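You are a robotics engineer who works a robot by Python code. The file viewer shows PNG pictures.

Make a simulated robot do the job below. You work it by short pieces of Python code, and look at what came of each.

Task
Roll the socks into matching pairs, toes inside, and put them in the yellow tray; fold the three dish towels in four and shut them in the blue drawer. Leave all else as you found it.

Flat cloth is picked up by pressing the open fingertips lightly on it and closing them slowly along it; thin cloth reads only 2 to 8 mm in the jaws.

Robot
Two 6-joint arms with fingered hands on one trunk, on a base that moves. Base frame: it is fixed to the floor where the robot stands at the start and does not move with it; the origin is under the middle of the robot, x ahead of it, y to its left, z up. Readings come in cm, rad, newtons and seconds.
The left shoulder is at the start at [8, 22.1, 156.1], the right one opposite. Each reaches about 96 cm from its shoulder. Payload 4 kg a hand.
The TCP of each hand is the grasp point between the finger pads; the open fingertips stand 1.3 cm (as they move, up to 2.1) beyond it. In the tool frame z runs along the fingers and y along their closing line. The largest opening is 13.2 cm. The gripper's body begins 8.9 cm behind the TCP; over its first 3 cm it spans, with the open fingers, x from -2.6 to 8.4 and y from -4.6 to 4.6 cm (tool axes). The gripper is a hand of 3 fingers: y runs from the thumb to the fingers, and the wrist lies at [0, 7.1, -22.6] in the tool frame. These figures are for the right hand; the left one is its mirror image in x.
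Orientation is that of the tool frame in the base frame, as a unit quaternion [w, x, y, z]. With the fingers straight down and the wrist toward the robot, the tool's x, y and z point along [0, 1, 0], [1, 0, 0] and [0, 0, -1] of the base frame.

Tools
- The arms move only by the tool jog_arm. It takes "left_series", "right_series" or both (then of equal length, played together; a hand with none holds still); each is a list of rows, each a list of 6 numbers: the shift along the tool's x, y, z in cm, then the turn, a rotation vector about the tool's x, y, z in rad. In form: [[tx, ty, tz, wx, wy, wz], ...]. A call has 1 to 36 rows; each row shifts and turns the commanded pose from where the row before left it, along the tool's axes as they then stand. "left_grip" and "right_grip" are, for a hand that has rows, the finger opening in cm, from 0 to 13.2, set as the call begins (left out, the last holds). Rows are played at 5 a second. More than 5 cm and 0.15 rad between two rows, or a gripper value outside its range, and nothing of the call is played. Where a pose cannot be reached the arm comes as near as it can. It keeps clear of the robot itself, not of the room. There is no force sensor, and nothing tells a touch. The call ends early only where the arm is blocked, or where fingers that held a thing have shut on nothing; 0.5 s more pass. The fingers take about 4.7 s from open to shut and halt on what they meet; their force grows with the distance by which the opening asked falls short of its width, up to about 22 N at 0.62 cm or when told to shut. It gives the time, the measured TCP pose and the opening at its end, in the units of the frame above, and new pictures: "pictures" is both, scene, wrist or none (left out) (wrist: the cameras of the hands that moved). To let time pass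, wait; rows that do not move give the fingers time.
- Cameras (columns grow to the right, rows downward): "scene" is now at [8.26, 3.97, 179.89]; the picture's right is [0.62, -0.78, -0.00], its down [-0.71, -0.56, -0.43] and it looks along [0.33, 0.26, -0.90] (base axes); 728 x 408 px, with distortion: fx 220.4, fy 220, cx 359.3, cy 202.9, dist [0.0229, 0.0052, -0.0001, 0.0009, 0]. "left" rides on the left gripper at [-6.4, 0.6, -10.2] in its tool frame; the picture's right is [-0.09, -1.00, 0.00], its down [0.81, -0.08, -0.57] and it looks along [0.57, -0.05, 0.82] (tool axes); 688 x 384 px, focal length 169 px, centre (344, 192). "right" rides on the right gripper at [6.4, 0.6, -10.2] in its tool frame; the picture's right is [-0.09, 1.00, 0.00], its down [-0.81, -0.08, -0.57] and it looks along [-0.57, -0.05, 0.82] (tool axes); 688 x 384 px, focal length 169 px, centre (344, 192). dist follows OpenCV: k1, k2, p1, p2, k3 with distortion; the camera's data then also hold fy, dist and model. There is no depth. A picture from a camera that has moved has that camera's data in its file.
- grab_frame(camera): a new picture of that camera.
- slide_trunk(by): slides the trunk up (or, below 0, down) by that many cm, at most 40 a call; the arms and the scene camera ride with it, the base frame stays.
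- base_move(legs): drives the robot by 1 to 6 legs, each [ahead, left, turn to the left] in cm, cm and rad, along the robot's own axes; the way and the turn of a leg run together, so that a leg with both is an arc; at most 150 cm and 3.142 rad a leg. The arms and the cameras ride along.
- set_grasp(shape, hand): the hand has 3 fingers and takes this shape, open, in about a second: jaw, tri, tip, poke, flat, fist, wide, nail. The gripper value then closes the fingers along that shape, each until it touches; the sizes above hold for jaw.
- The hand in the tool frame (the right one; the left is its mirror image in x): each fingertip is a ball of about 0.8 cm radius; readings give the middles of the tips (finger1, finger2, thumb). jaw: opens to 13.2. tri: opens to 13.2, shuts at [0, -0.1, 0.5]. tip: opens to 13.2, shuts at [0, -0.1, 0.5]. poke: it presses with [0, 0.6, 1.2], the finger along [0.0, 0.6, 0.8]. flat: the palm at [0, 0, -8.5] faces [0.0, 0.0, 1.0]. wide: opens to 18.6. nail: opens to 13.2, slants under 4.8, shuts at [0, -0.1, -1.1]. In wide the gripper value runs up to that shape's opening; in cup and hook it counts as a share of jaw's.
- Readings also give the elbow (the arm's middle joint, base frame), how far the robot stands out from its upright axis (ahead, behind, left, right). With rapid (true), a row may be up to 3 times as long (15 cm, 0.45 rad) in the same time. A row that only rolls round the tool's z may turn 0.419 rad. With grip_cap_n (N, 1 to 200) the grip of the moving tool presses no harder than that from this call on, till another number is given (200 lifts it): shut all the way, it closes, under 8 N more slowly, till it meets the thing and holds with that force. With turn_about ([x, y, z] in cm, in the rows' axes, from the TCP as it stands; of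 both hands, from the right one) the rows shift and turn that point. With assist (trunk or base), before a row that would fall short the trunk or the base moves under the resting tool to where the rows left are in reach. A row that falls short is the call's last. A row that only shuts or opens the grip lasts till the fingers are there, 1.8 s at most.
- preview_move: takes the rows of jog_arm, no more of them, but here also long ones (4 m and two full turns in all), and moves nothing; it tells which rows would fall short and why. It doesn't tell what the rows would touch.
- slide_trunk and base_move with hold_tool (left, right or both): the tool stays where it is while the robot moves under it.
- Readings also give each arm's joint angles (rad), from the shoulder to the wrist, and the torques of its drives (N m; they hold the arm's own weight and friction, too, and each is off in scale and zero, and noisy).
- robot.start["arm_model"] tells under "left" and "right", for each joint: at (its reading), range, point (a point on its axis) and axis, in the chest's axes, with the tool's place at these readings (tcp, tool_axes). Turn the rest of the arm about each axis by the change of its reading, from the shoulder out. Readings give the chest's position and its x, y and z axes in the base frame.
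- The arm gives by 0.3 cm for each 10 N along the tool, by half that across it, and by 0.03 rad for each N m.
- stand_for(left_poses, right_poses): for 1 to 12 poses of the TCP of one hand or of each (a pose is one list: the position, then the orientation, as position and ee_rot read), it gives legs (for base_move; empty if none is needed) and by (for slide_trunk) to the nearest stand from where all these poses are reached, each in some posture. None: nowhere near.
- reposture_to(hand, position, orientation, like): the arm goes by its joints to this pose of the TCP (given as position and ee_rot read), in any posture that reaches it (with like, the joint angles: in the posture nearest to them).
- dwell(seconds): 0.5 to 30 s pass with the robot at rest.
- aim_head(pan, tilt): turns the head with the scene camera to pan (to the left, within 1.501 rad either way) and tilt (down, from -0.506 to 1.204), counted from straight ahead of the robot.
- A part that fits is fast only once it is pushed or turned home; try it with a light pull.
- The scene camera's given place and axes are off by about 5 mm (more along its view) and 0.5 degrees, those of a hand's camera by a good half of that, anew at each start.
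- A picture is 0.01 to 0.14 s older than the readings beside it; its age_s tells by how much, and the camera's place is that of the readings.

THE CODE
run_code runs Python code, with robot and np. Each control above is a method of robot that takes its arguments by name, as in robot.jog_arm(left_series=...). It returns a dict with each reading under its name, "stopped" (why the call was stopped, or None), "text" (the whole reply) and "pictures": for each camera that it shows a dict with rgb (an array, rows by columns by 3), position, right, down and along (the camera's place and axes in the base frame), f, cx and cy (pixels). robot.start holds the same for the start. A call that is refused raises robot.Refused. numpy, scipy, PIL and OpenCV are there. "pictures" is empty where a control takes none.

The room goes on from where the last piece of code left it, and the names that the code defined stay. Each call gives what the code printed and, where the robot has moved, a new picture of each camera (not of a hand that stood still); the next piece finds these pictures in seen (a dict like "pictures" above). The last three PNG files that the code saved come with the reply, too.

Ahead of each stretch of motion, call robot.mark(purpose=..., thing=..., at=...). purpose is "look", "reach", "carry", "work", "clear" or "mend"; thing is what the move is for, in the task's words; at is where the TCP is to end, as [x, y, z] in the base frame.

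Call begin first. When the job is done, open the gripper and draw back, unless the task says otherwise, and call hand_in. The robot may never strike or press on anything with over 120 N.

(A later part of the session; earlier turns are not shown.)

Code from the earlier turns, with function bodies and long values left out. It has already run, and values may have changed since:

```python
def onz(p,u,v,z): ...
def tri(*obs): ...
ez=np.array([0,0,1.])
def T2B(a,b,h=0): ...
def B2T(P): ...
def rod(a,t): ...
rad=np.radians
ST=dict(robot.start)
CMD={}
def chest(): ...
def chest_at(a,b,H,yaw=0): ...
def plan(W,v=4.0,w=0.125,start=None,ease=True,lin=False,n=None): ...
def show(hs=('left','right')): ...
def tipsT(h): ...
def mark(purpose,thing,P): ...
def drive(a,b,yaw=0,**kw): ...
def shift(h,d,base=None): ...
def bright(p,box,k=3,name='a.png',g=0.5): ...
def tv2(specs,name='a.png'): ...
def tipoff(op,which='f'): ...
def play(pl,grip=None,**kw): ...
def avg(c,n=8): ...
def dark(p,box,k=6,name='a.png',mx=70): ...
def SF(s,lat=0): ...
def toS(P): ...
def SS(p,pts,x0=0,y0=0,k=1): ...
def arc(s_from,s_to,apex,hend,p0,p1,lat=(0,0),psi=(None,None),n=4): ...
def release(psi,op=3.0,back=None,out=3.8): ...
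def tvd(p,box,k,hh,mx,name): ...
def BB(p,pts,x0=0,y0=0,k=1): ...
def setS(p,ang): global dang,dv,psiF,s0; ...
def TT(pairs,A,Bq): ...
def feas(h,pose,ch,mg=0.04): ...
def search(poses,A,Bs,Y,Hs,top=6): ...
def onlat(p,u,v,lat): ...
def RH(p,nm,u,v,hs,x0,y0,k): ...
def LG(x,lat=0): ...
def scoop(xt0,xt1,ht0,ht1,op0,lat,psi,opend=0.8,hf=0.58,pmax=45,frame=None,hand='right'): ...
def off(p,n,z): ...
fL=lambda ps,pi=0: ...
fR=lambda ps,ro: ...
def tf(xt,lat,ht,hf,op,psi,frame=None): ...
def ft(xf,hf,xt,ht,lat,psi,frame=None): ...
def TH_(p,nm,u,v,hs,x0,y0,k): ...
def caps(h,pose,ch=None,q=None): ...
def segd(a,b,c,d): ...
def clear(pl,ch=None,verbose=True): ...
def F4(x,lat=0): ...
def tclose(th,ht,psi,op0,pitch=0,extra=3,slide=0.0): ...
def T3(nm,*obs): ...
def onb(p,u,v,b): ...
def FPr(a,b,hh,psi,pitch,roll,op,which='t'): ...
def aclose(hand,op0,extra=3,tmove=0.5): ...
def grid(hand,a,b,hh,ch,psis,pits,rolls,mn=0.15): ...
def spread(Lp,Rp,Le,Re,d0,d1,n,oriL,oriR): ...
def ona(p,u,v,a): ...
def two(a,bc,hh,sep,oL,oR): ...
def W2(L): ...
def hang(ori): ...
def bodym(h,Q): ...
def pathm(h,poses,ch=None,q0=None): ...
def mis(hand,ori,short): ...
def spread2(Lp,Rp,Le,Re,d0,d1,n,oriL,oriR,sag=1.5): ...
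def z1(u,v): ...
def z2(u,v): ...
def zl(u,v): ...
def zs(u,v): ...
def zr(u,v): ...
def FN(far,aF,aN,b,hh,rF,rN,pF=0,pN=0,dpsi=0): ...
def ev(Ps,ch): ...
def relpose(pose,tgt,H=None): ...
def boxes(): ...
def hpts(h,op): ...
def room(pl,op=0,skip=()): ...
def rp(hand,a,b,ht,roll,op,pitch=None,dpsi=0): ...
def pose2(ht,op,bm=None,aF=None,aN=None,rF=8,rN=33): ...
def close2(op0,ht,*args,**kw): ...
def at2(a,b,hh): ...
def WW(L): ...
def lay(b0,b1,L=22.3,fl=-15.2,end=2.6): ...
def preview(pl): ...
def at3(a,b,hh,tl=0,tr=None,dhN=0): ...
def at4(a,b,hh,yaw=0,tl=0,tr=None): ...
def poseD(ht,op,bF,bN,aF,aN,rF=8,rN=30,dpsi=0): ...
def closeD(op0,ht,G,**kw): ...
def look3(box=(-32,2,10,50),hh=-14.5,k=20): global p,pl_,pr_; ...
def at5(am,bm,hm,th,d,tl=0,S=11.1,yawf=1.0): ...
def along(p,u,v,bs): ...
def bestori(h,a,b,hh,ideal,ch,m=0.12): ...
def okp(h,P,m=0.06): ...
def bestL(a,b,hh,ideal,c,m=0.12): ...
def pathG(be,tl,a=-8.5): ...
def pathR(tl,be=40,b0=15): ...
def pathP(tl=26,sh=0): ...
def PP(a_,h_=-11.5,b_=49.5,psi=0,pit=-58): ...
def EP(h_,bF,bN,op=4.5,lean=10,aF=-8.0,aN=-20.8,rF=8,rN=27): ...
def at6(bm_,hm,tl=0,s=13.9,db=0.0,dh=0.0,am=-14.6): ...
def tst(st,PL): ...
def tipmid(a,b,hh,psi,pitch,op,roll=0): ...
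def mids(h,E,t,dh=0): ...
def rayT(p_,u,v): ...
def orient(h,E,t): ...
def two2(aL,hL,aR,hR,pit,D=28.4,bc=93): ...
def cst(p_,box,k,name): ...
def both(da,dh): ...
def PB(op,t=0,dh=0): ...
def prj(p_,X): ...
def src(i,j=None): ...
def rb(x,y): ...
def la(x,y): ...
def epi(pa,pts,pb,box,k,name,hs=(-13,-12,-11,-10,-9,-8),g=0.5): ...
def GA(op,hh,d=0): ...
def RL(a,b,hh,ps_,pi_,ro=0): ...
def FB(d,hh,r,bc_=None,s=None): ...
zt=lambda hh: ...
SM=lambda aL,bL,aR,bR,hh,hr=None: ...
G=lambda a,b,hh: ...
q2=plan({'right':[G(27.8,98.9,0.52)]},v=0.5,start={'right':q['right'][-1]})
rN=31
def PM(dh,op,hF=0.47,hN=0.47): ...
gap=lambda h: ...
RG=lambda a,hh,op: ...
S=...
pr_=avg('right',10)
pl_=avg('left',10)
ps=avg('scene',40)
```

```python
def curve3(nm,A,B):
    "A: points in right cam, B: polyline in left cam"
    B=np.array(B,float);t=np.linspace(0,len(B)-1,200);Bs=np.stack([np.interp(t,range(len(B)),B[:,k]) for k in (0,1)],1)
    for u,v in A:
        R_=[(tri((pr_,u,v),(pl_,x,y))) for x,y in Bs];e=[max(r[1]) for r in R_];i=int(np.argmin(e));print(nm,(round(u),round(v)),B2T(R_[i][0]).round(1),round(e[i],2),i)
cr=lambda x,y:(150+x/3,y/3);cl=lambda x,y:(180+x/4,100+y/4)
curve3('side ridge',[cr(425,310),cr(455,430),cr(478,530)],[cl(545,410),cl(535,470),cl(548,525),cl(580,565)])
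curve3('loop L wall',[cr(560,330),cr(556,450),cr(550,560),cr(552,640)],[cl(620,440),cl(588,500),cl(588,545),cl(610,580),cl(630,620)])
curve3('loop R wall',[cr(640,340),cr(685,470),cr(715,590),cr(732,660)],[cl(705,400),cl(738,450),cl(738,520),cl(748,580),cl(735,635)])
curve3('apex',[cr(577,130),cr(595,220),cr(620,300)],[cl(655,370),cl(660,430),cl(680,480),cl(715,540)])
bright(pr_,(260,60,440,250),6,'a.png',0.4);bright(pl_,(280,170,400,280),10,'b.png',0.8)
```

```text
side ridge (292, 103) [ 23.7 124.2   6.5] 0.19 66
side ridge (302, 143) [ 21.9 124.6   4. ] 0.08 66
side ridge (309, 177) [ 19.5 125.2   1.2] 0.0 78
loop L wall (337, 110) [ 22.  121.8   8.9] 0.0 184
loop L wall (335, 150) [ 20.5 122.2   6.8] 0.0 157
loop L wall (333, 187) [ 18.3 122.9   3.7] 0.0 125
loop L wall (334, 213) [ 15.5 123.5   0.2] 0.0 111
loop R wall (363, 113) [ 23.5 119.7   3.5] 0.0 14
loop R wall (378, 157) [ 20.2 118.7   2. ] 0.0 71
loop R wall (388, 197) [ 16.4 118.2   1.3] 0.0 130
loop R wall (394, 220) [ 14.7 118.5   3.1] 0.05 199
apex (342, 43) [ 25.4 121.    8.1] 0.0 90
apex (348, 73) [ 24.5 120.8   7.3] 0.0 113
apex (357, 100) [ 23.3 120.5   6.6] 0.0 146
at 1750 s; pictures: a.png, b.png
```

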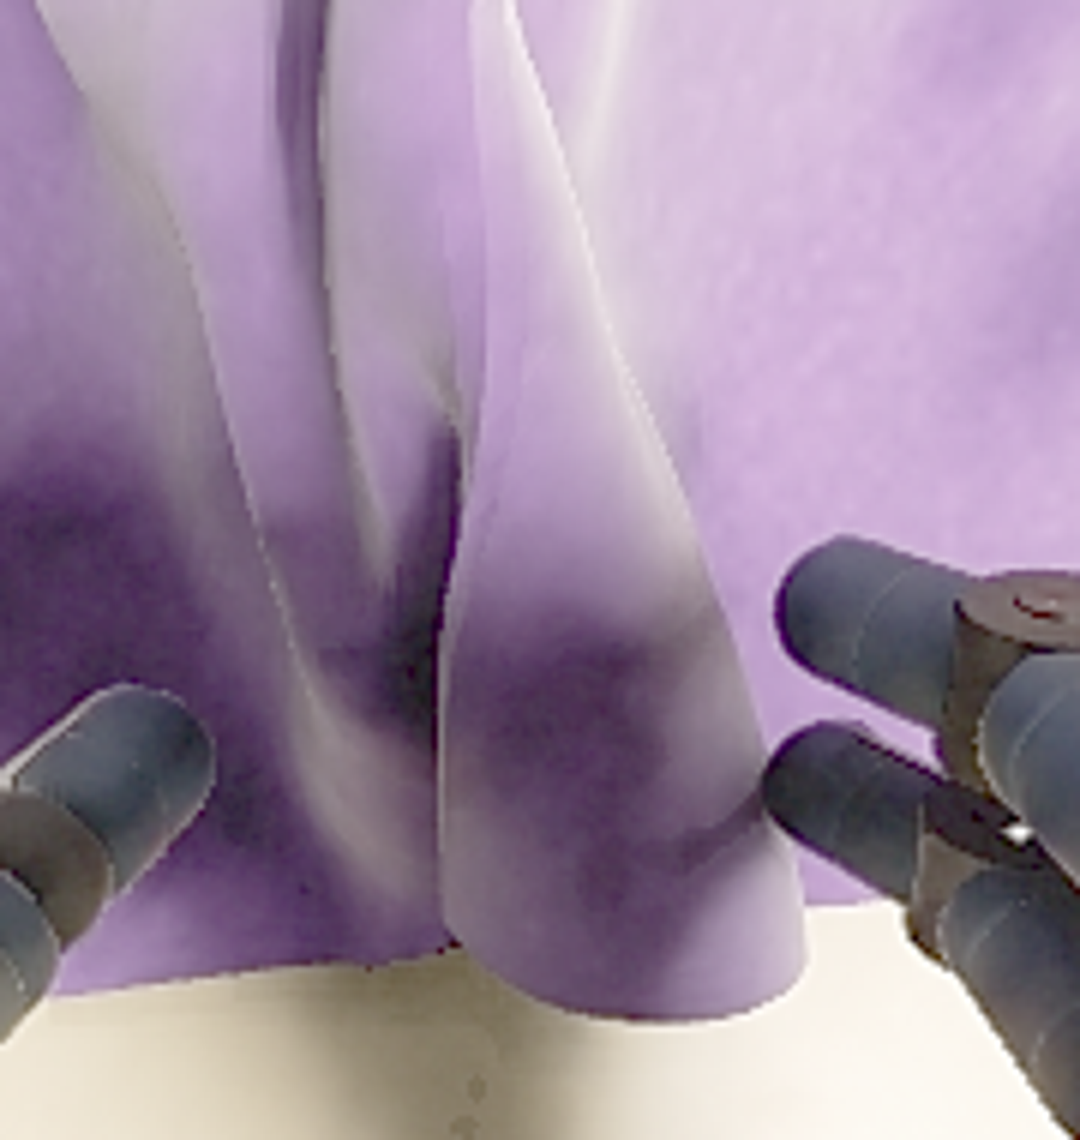

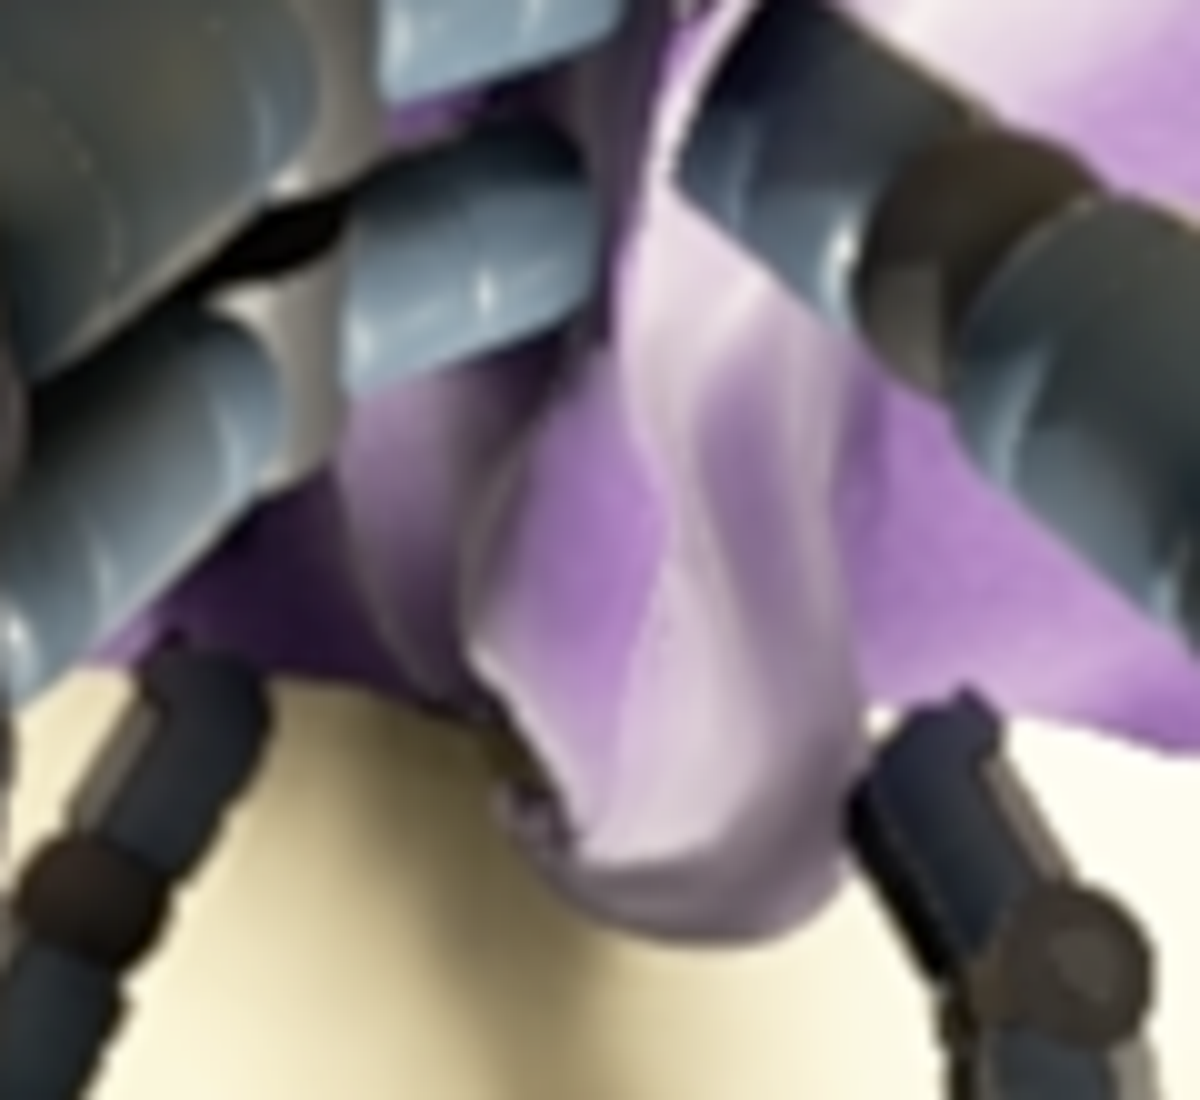

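```python
RG=lambda a,b,hh,op: rp('right',a,b,hh,rN,op,pitch=-5,dpsi=-5)
q=plan({'right':[RG(18.8,121.2,4.0,6.5),RG(18.9,120.9,2.8,6.5)]},v=0.7)
print(clear(q))
mark('mend','purple dish towel',RG(18.9,120.9,2.8,0))
play(q)
S=[RG(18.9,120.9+0.03*k,2.8,max(0,6.5-0.56*k)) for k in range(1,13)];S+=[S[-1]]*3
play({'right':S},grip={'right':0},grip_cap_n=14)
print(ST['right_fingertips'],gap('left'),gap('right'),tipsT('right').round(2))
pr_=avg('right',10);pl_=avg('left',10)
bright(pr_,(150,0,540,280),3,'a.png',0.5)
bright(pl_,(180,100,520,340),4,'b.png',0.6)
```

```text
clearance (np.float64(1.9), 1, 'body', 'cam')
(np.float64(1.9), 1, 'body', 'cam')
right T [ 18.61 120.9    3.45] err [-0.04 -0.   -0.07] rot 0.002 open 6.45 tips h [4.01 2.72 2.73]
right T [ 18.63 121.17   3.41] err [-0.04 -0.09 -0.11] rot 0.002 open 0.0 tips h [3.55 2.24 2.83]
[[1.21, 0.68, 0.64], [-1.21, 0.82, 0.73], [0.06, -0.93, 0.62]] 1.77 1.68 [[ 19.93 120.39   3.55]
 [ 17.89 120.31   2.24]
 [ 19.08 122.02   2.83]]
at 1757 s; pictures: scene, right, a.png, b.png
```

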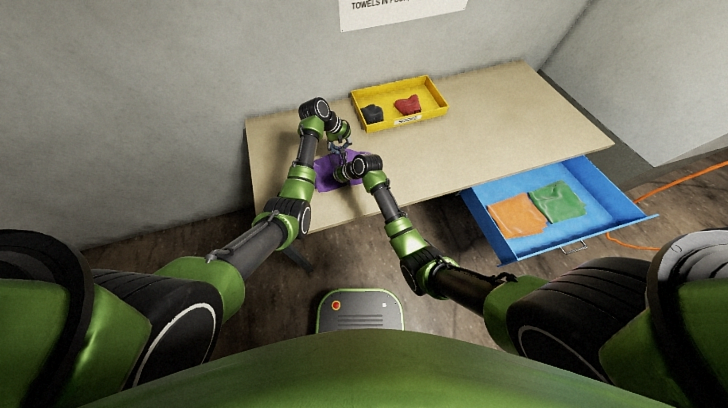

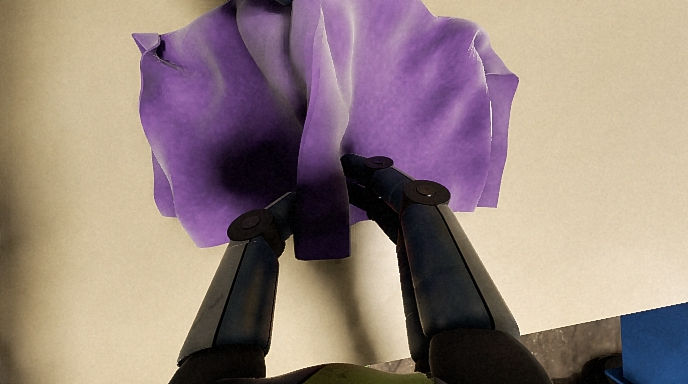

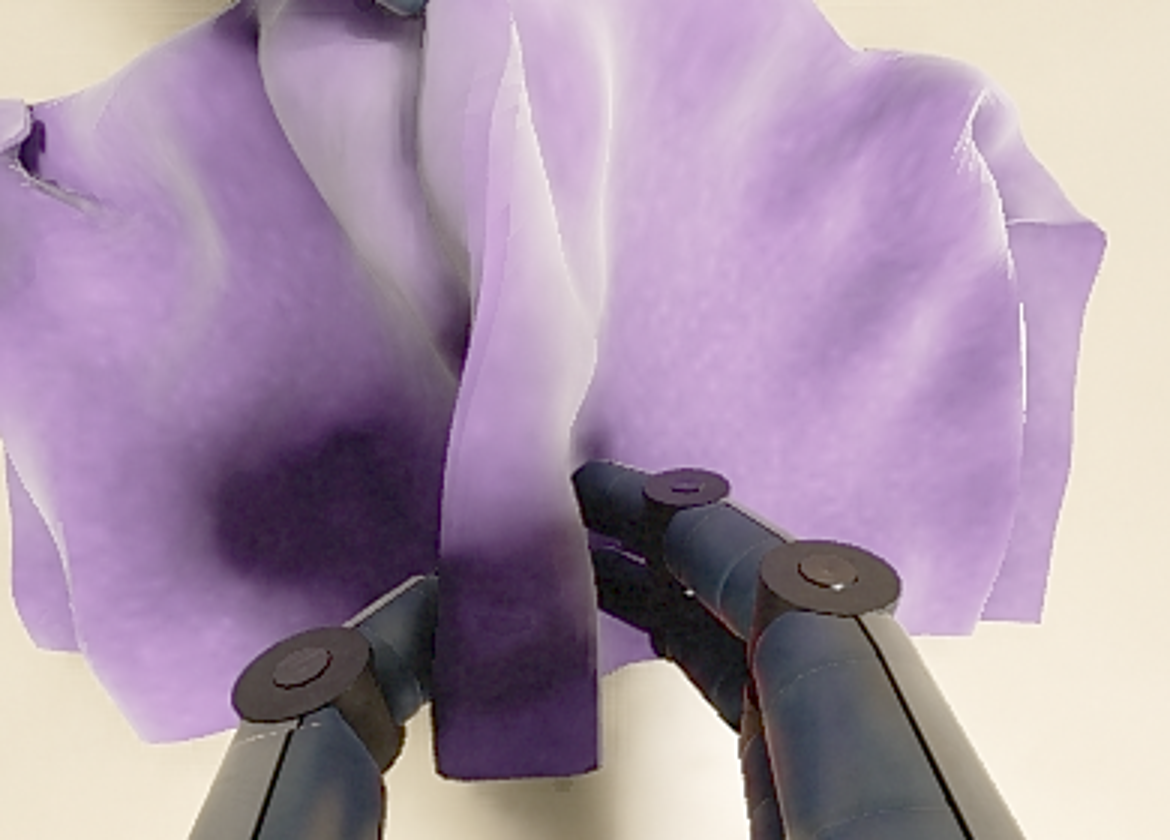

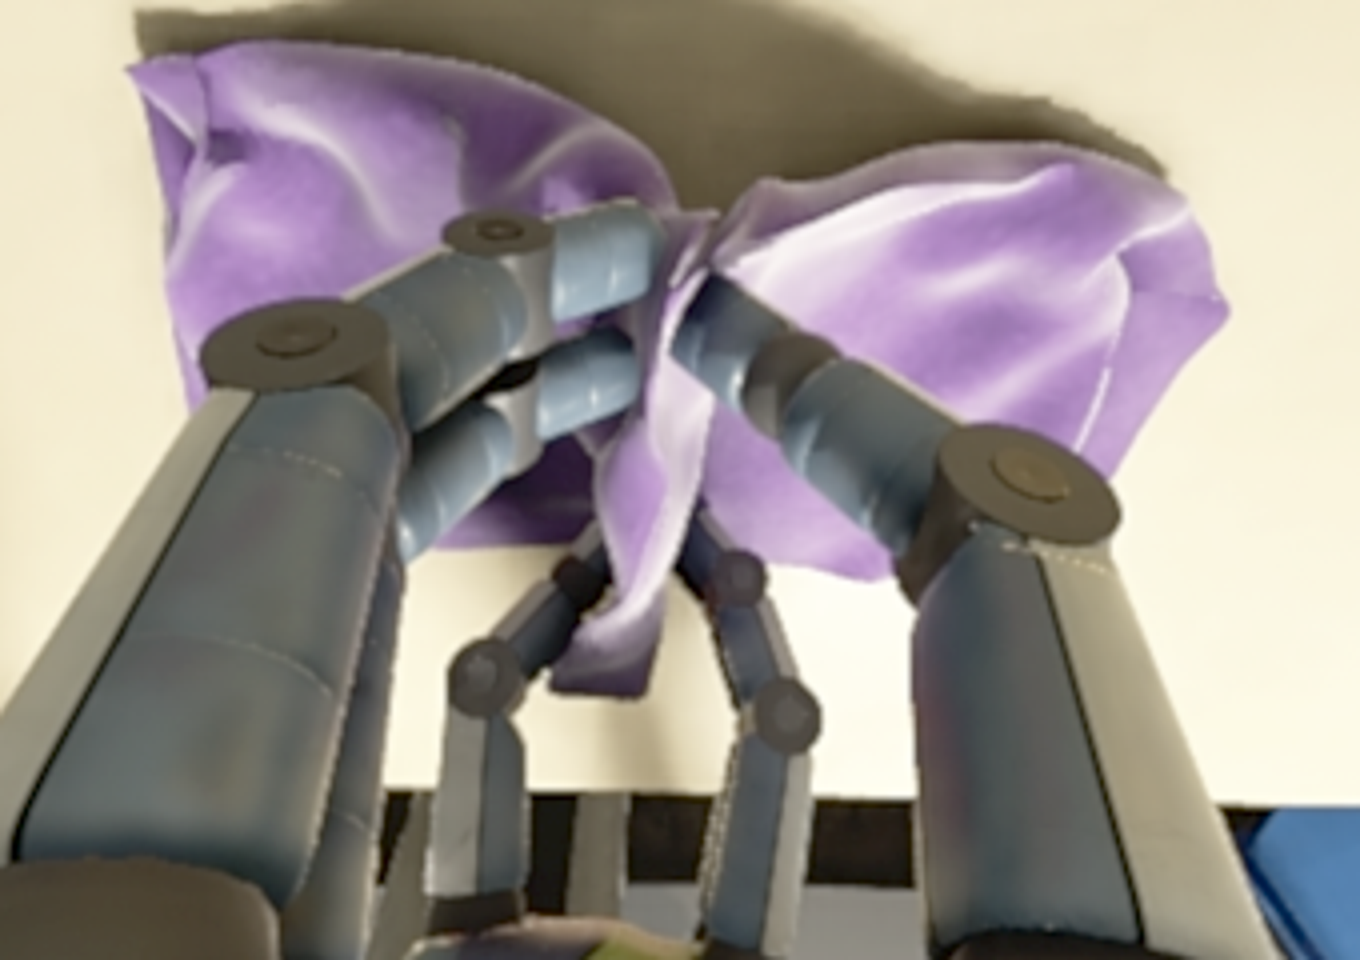

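```python
Rz=rod(ez,rad(5));ORI={h:Rz@CMD[h][1] for h in CMD};OFF={'left':np.zeros(3),'right':np.array([-9.6,0.0,-2.2])}
l0=B2T(CMD['left'][0])
m1={'left':shift('left',[0,0,2.5]),'right':shift('right',[-0.1,0.3,5.0])}
L=[m1,at2(28,121.3,17),at2(27,121.3,25.5)]
q=plan(WW(L),v=[1.2,1.8,2.0],w=0.08);m=[pathm(h,q[h]) for h in q];c=clear(q);print(m);assert min(x[0] for x in m)>0.04 and c[0]>0.7
mark('carry','purple dish towel',at3(-8.3,41,-10,24)['left'])
play(q);print(ST['left_fingertips'],ST['right_fingertips'],gap('left'),gap('right'))
pr_=avg('right',8);pl_=avg('left',8);ps=avg('scene',16)
bright(pr_,(220,0,460,280),4,'a.png',0.5)
bright(pl_,(220,100,460,340),4,'b.png',0.6)
bright(ps,(290,90,410,200),10,'c.png',0.6)
```

```text
clearance (np.float64(1.8), 7, 'body', 'cam')
[(0.26, 26.5, 0.05), (0.3, 14.4, 0.06)]
left T [ 26.89 121.27  25.4 ] err [-0.11 -0.01 -0.1 ] rot 0.007 open 0.26 tips h [25.04 24.77 25.01]
right T [ 17.4  121.28  23.14] err [-0.   -0.02 -0.16] rot 0.001 open 0.0 tips h [23.27 21.97 22.56]
[[-1.24, 0.7, 0.56], [1.31, 0.83, 0.47], [0.02, -1.01, 0.37]] [[1.21, 0.68, 0.64], [-1.21, 0.82, 0.73], [0.06, -0.93, 0.62]] 1.77 1.68
at 1762 s; pictures: scene, right, left, a.png, b.png, c.png
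```

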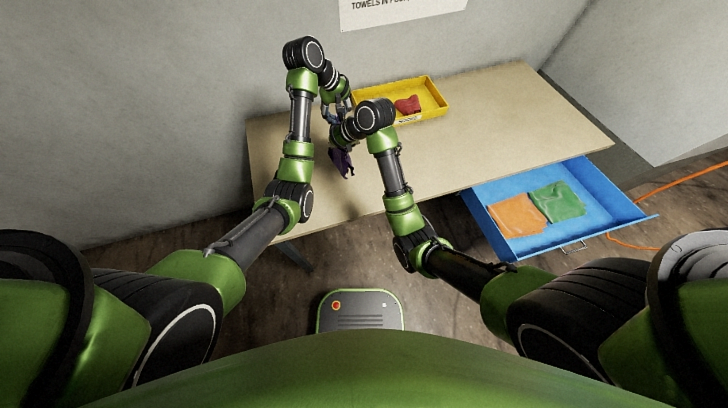

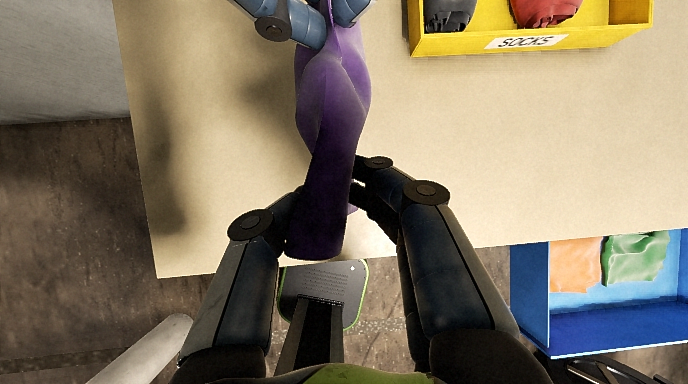

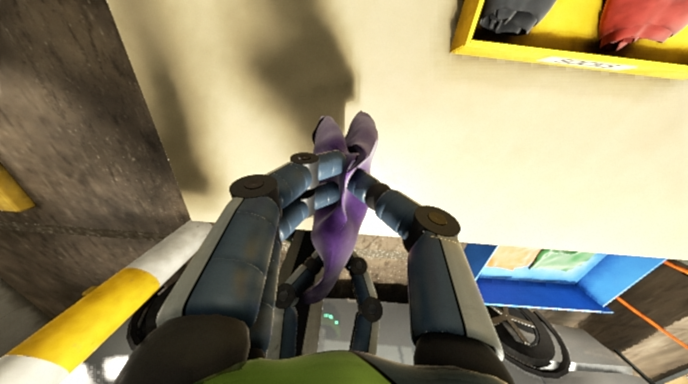

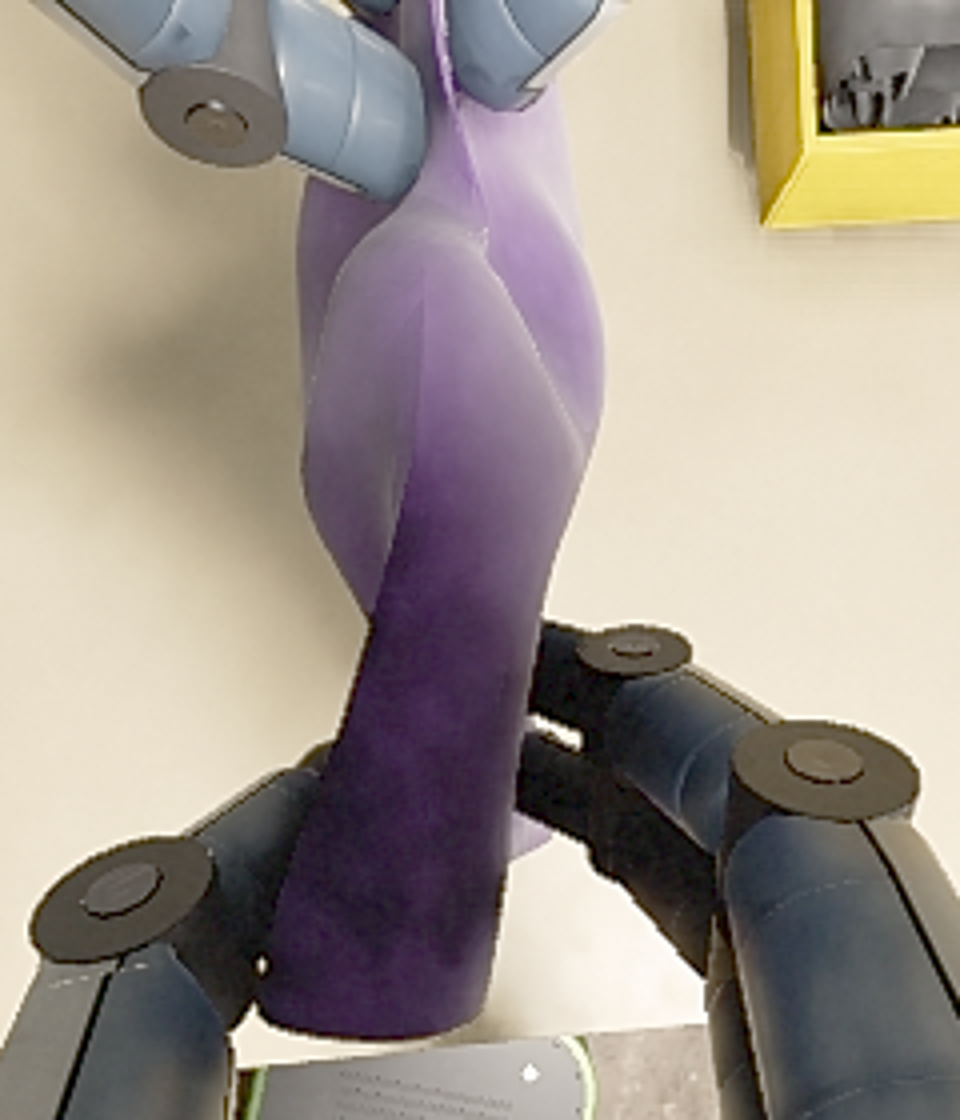

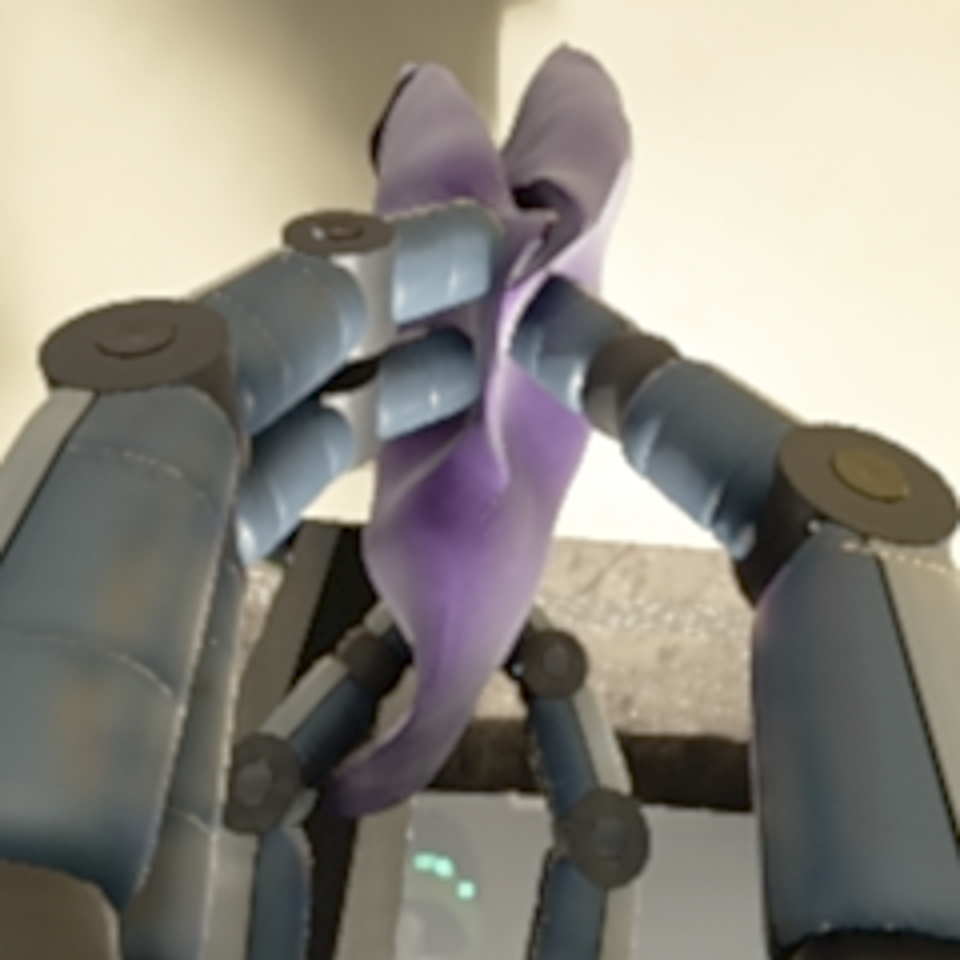

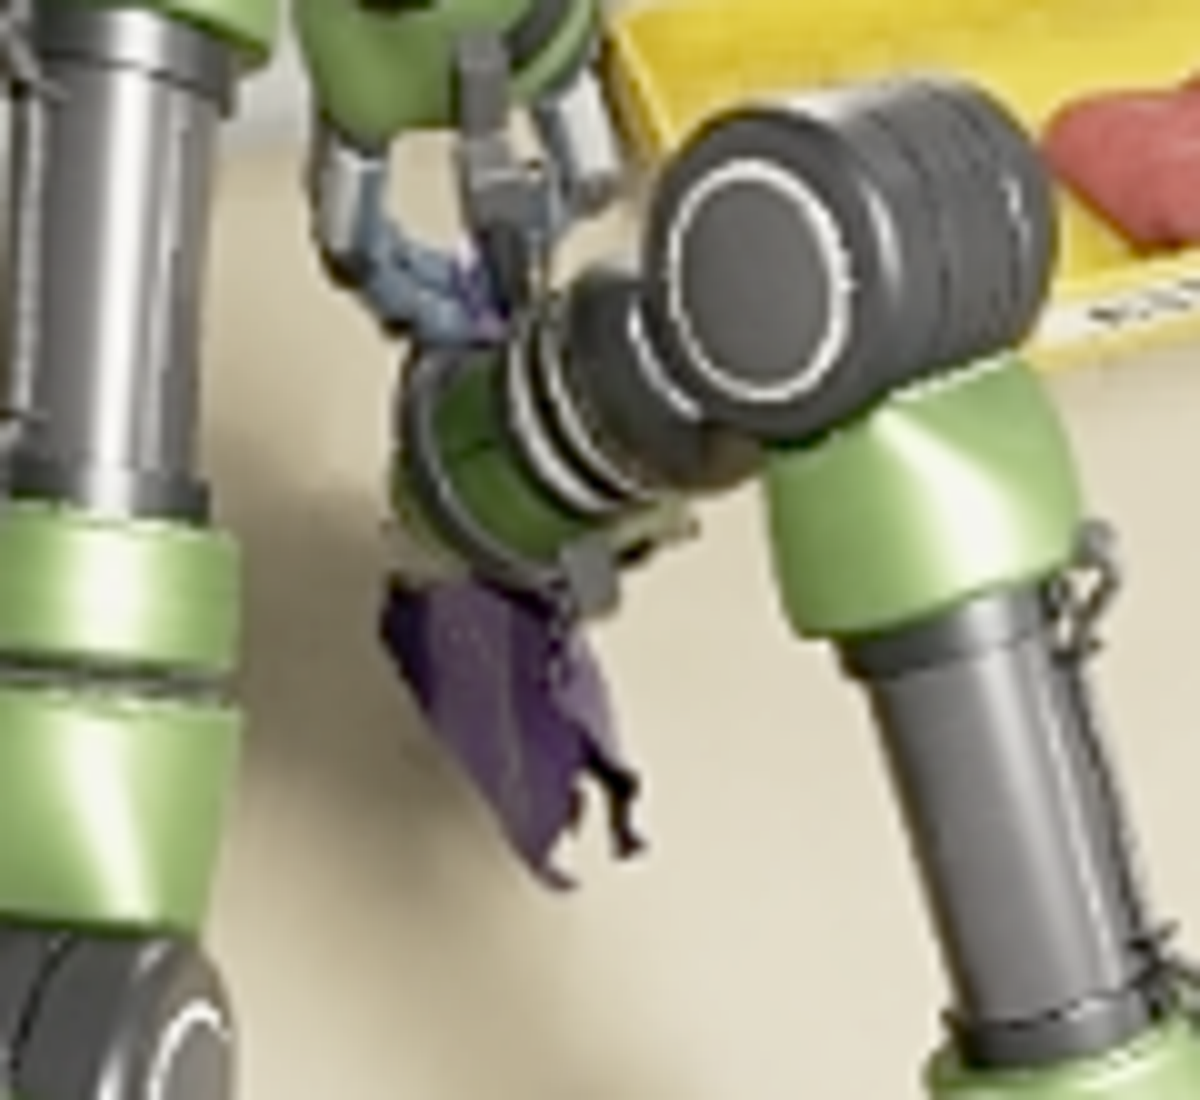

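```python
for nm,u,v in [('L near corner',346.5,178.7),('R near corner',353,175.6),('L far',328.3,152.5)]:
    print(nm,[B2T(onz(ps,u,v,zt(hh))).round(1).tolist() for hh in (2,4,6,8,12)])
for nm,u,v in [('L lobe',324,116),('R lobe',361,111)]:
    print(nm,[B2T(onz(pl_,u,v,zt(hh))).round(1).tolist() for hh in (4,8,12,16,20)])
print([B2T(onz(pr_,358,209,zt(hh))).round(1).tolist() for hh in (4,8,12,16,20)])
T3('loop end',(pr_,314,258),(pl_,310,303))
# lay path with the right hand lagging along the cloth
def LY(b,hh,tl,lag,ang,a=-8.3,sepa=10.0):
    "ang: direction of the cloth from the grips, degrees from straight down toward the left"
    P=at3(a,b,hh,tl);d=np.array([-sepa,lag*np.sin(rad(ang)),-lag*np.cos(rad(ang))])
    return {'left':P['left'],'right':(T2B(*(np.array([a,b,hh])+d)),P['right'][1])}
K=[(63.3,12,0,2.5,0),(63,9.2,2,2.5,0),(59.8,6.2,7,2.5,8),(54.3,2.3,14,2.5,20),(48.3,-3.3,21,2.5,40),(43.8,-8.2,24,2.5,62),(41.3,-10.1,24,2.5,80)]
L=[LY(*k) for k in K]
for st in [(-56,67.6,-0.4),(-56,67,-0.35),(-55,67,-0.35),(-56.3,66,-0.3)]:
    ch=chest_at(st[0],st[1],138.1,st[2]);print(st,ev(L,ch),[[round(float(feas(h,P[h],ch)),2) for P in L] for h in CMD])
print(room(WW(L),0),room(WW(L[-1:]),3))
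```

```text
L near corner [[17.2, 121.3, 2.0], [15.9, 121.5, 4.0], [14.6, 121.8, 6.0], [13.3, 122.1, 8.0], [10.7, 122.6, 12.0]]
R near corner [[17.8, 118.2, 2.0], [16.5, 118.6, 4.0], [15.2, 118.9, 6.0], [13.9, 119.3, 8.0], [11.3, 119.9, 12.0]]
L far [[32.9, 125.2, 2.0], [31.2, 125.4, 4.0], [29.5, 125.5, 6.0], [27.8, 125.7, 8.0], [24.5, 126.0, 12.0]]
L lobe [[29.9, 125.2, 4.0], [30.1, 124.8, 8.0], [30.3, 124.3, 12.0], [30.6, 123.8, 16.0], [30.8, 123.4, 20.0]]
R lobe [[31.2, 118.9, 4.0], [31.3, 119.2, 8.0], [31.3, 119.5, 12.0], [31.4, 119.9, 16.0], [31.5, 120.2, 20.0]]
[[12.1, 118.3, 4.0], [12.8, 118.8, 8.0], [13.5, 119.2, 12.0], [14.3, 119.6, 16.0], [15.0, 120.1, 20.0]]
loop end [ 13.5 123.5  26.1] [0.1 0.1]
(-56, 67.6, -0.4) (np.float64(0.2938493210237502), np.float64(2.2)) [[0.31, 0.34, 0.44, 0.52, 0.58, 0.53, 0.29], [0.4, 0.46, 0.51, 0.61, 0.42, 0.33, 0.32]]
(-56, 67, -0.35) (np.float64(0.24059863696613143), np.float64(2.2)) [[0.31, 0.37, 0.43, 0.52, 0.59, 0.5, 0.24], [0.38, 0.44, 0.49, 0.6, 0.42, 0.31, 0.3]]
(-55, 67, -0.35) (np.float64(0.2855931817192701), np.float64(2.2)) [[0.31, 0.33, 0.44, 0.52, 0.58, 0.52, 0.29], [0.36, 0.42, 0.47, 0.58, 0.42, 0.31, 0.29]]
(-56.3, 66, -0.3) (np.float64(0.19919895743885657), np.float64(2.2)) [[0.3, 0.36, 0.43, 0.52, 0.62, 0.47, 0.2], [0.38, 0.43, 0.48, 0.58, 0.41, 0.3, 0.28]]
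[('left', (1.4, 6, 'cam', 'top')), ('right', (2.6, 6, 'tip', 'floor'))] [('left', (1.4, 0, 'cam', 'top')), ('right', (2.1, 0, 'tip', 'floor'))]
at 1762 s; pictures: none, as the robot has not moved
```

```python
mark('carry','purple dish towel',at3(-8.3,41.3,-10.1,24)['left'])
r=drive(-56,67.6,-0.4);print(r['stopped']);show();print(gap('left'),gap('right'))
ps=avg('scene',12)
tv2([(ps,(-36,4,6,74),14,-13.5,0.8),(ps,(-36,4,6,74),8,-4.6,0.8)],'c.png')
```

```text
base [-56.37  67.45  -0.4 ]
None
left T [11.75 47.87 25.36] err [0. 0. 0.] rot 0.000 open 0.26 tips h [25.   24.73 24.97]
right T [ 2.3  48.73 23.15] err [0. 0. 0.] rot 0.000 open 0.0 tips h [23.28 21.98 22.57]
1.77 1.68
at 1768 s; pictures: scene, right, left, c.png
```

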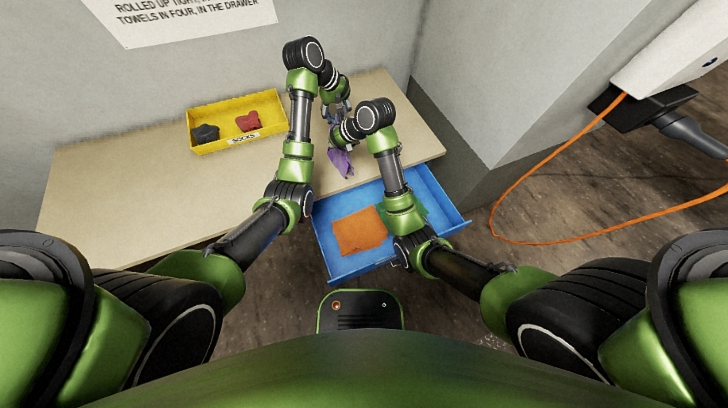

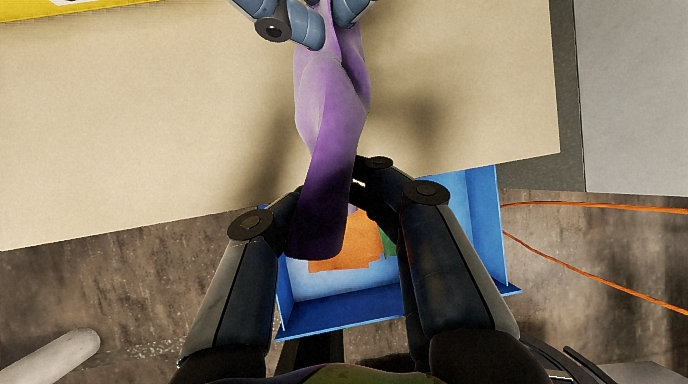

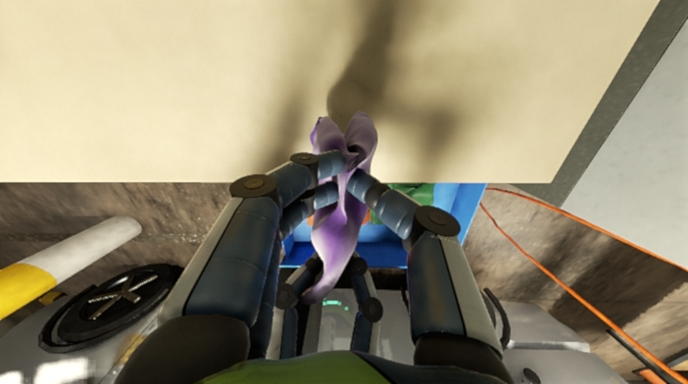

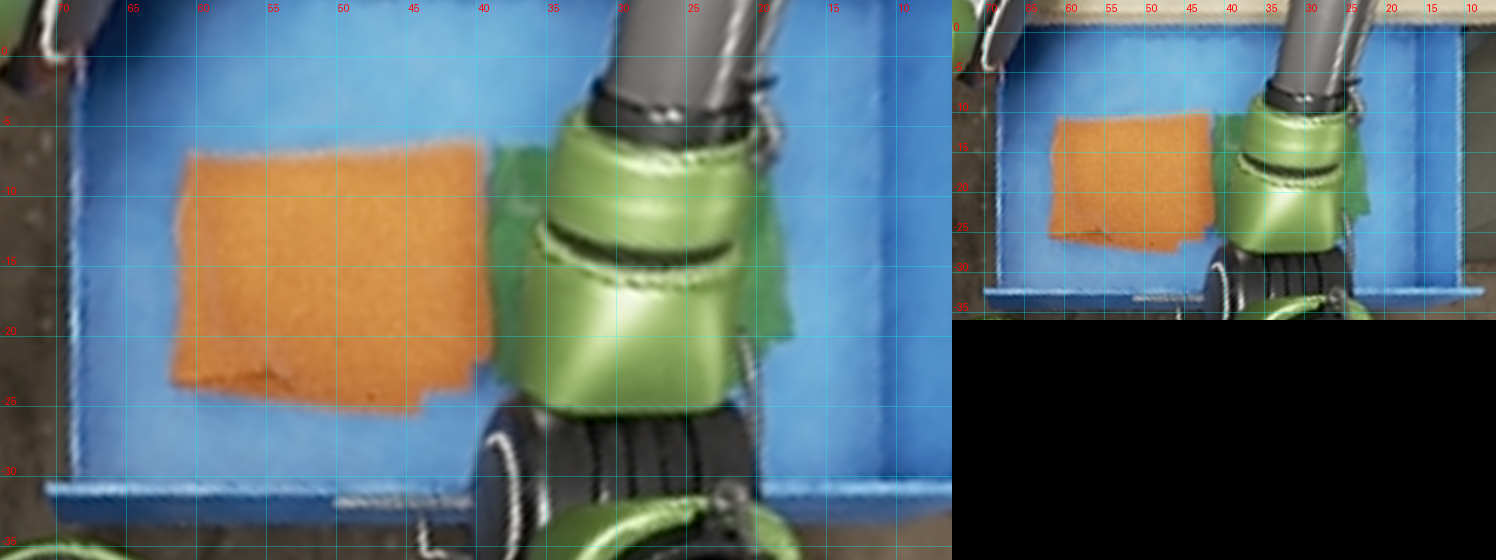

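```python
aD=-9.7
K=[(63.2,9.6,1,2.5,0),(60.0,6.4,7,2.5,8),(54.5,2.4,14,2.5,20),(48.5,-3.2,21,2.5,40),(44.0,-8.0,24,2.5,62),(41.5,-10.0,24,2.5,78)]
L2=[LY(*k,a=aD,sepa=10.1) for k in K]
L1=[LY(55,25,0,2.4,0,a=1.5,sepa=9.9),LY(61.5,22.5,0,2.5,0,a=-8,sepa=10.1),LY(63.2,16,0,2.5,0,a=aD,sepa=10.1),L2[0]]
q=plan(WW(L1),v=[2.6,2.4,2.0,1.6],w=0.08);m=[pathm(h,q[h]) for h in q];c=clear(q);print(m,room(q,0));assert min(x[0] for x in m)>0.04 and c[0]>0.7
q2=plan(WW(L2[1:]),v=[1.5,1.8,1.8,1.7,1.1],w=0.08,start={h:q[h][-1] for h in q});print([pathm(h,q2[h]) for h in q2],clear(q2),room(q2,0),room(WW(L2[-1:]),3))
play(q);print(gap('left'),gap('right'))
pr_=avg('right',8);pl_=avg('left',8);ps=avg('scene',16)
bright(pr_,(160,0,520,300),3,'a.png',0.5)
bright(pl_,(200,60,480,340),4,'b.png',0.6)
bright(ps,(280,170,420,290),8,'c.png',0.6)
```

```text
clearance (np.float64(1.7), 0, 'body', 'cam')
[(0.02, 3.0, 0.11), (0.19, 2.8, 0.07)] [('left', (12.2, 18, 'tip', 'top')), ('right', (11.1, 18, 'tip', 'sideL'))]
Traceback (most recent call last):
  File "code613", line 5, in <module>
    q=plan(WW(L1),v=[2.6,2.4,2.0,1.6],w=0.08);m=[pathm(h,q[h]) for h in q];c=clear(q);print(m,room(q,0));assert min(x[0] for x in m)>0.04 and c[0]>0.7
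                                                                                                                ^^^^^^^^^^^^^^^^^^^^^^^^^^^^^^^^^^^^^^
AssertionError
at 1768 s; pictures: none, as the robot has not moved
```

```python
best=None
for P1,P2,P3 in [((52,23.5,1.5),(57,21,-6.5),(62.5,14.5,aD)),((50,23,1),(54,21,-6),(61.5,14.5,aD)),((53,22.8,2),(58,21,-5),(62.5,14,-9.2)),((50,23,0),(52.5,20,-7),(60.5,14,aD))]:
    L1=[LY(p_[0],p_[1],0,2.5,0,a=p_[2],sepa=10.0) for p_ in (P1,P2,P3)]+[L2[0]]
    q=plan(WW(L1),v=[2.6,2.4,2.0,1.6],w=0.08);m=[pathm(h,q[h]) for h in q];c=clear(q,verbose=False);print(m,c)
    sc=min(x[0] for x in m)
    if best is None or sc>best[0]+0.03: best=(sc,q)
q=best[1]
q2=plan(WW(L2[1:]),v=[1.5,1.8,1.8,1.7,1.1],w=0.08,start={h:q[h][-1] for h in q});print([pathm(h,q[h]+q2[h]) for h in q2],clear(q2),room(q2,0),room(WW(L2[-1:]),3))
```

```text
[(0.13, 3.0, 0.1), (0.21, 2.9, 0.08)] (np.float64(1.8), 0, 'body', 'cam')
[(0.16, 3.0, 0.1), (0.2, 3.0, 0.08)] (np.float64(1.8), 0, 'body', 'cam')
[(0.12, 3.0, 0.11), (0.25, 2.7, 0.07)] (np.float64(1.8), 0, 'body', 'cam')
[(0.19, 3.0, 0.1), (0.19, 3.2, 0.08)] (np.float64(1.8), 0, 'body', 'cam')
clearance (np.float64(2.3), 0, 'body', 'cam')
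[(0.19, 3.0, 0.1), (0.19, 3.0, 0.09)] (np.float64(2.3), 0, 'body', 'cam') [('left', (2.8, 18, 'cam', 'top')), ('right', (2.1, 19, 'body', 'panel'))] [('left', (2.8, 0, 'cam', 'top')), ('right', (2.1, 0, 'tip', 'floor'))]
at 1768 s; pictures: none, as the robot has not moved
```

```python
play(q);print(gap('left'),gap('right'))
pr_=avg('right',8);pl_=avg('left',8);ps=avg('scene',16)
bright(pr_,(160,0,520,300),3,'a.png',0.5)
bright(pl_,(200,60,480,340),4,'b.png',0.6)
bright(ps,(280,170,420,290),8,'c.png',0.6)
```

```text
left T [-9.76 63.05  9.62] err [-0.08 -0.14  0.02] rot 0.004 open 0.26 tips h [9.27 9.02 9.2 ]
right T [-19.82  63.12   7.07] err [-0.03 -0.08 -0.03] rot 0.003 open 0.0 tips h [7.19 5.88 6.51]
1.77 1.68
at 1772 s; pictures: scene, right, left, a.png, b.png, c.png
```

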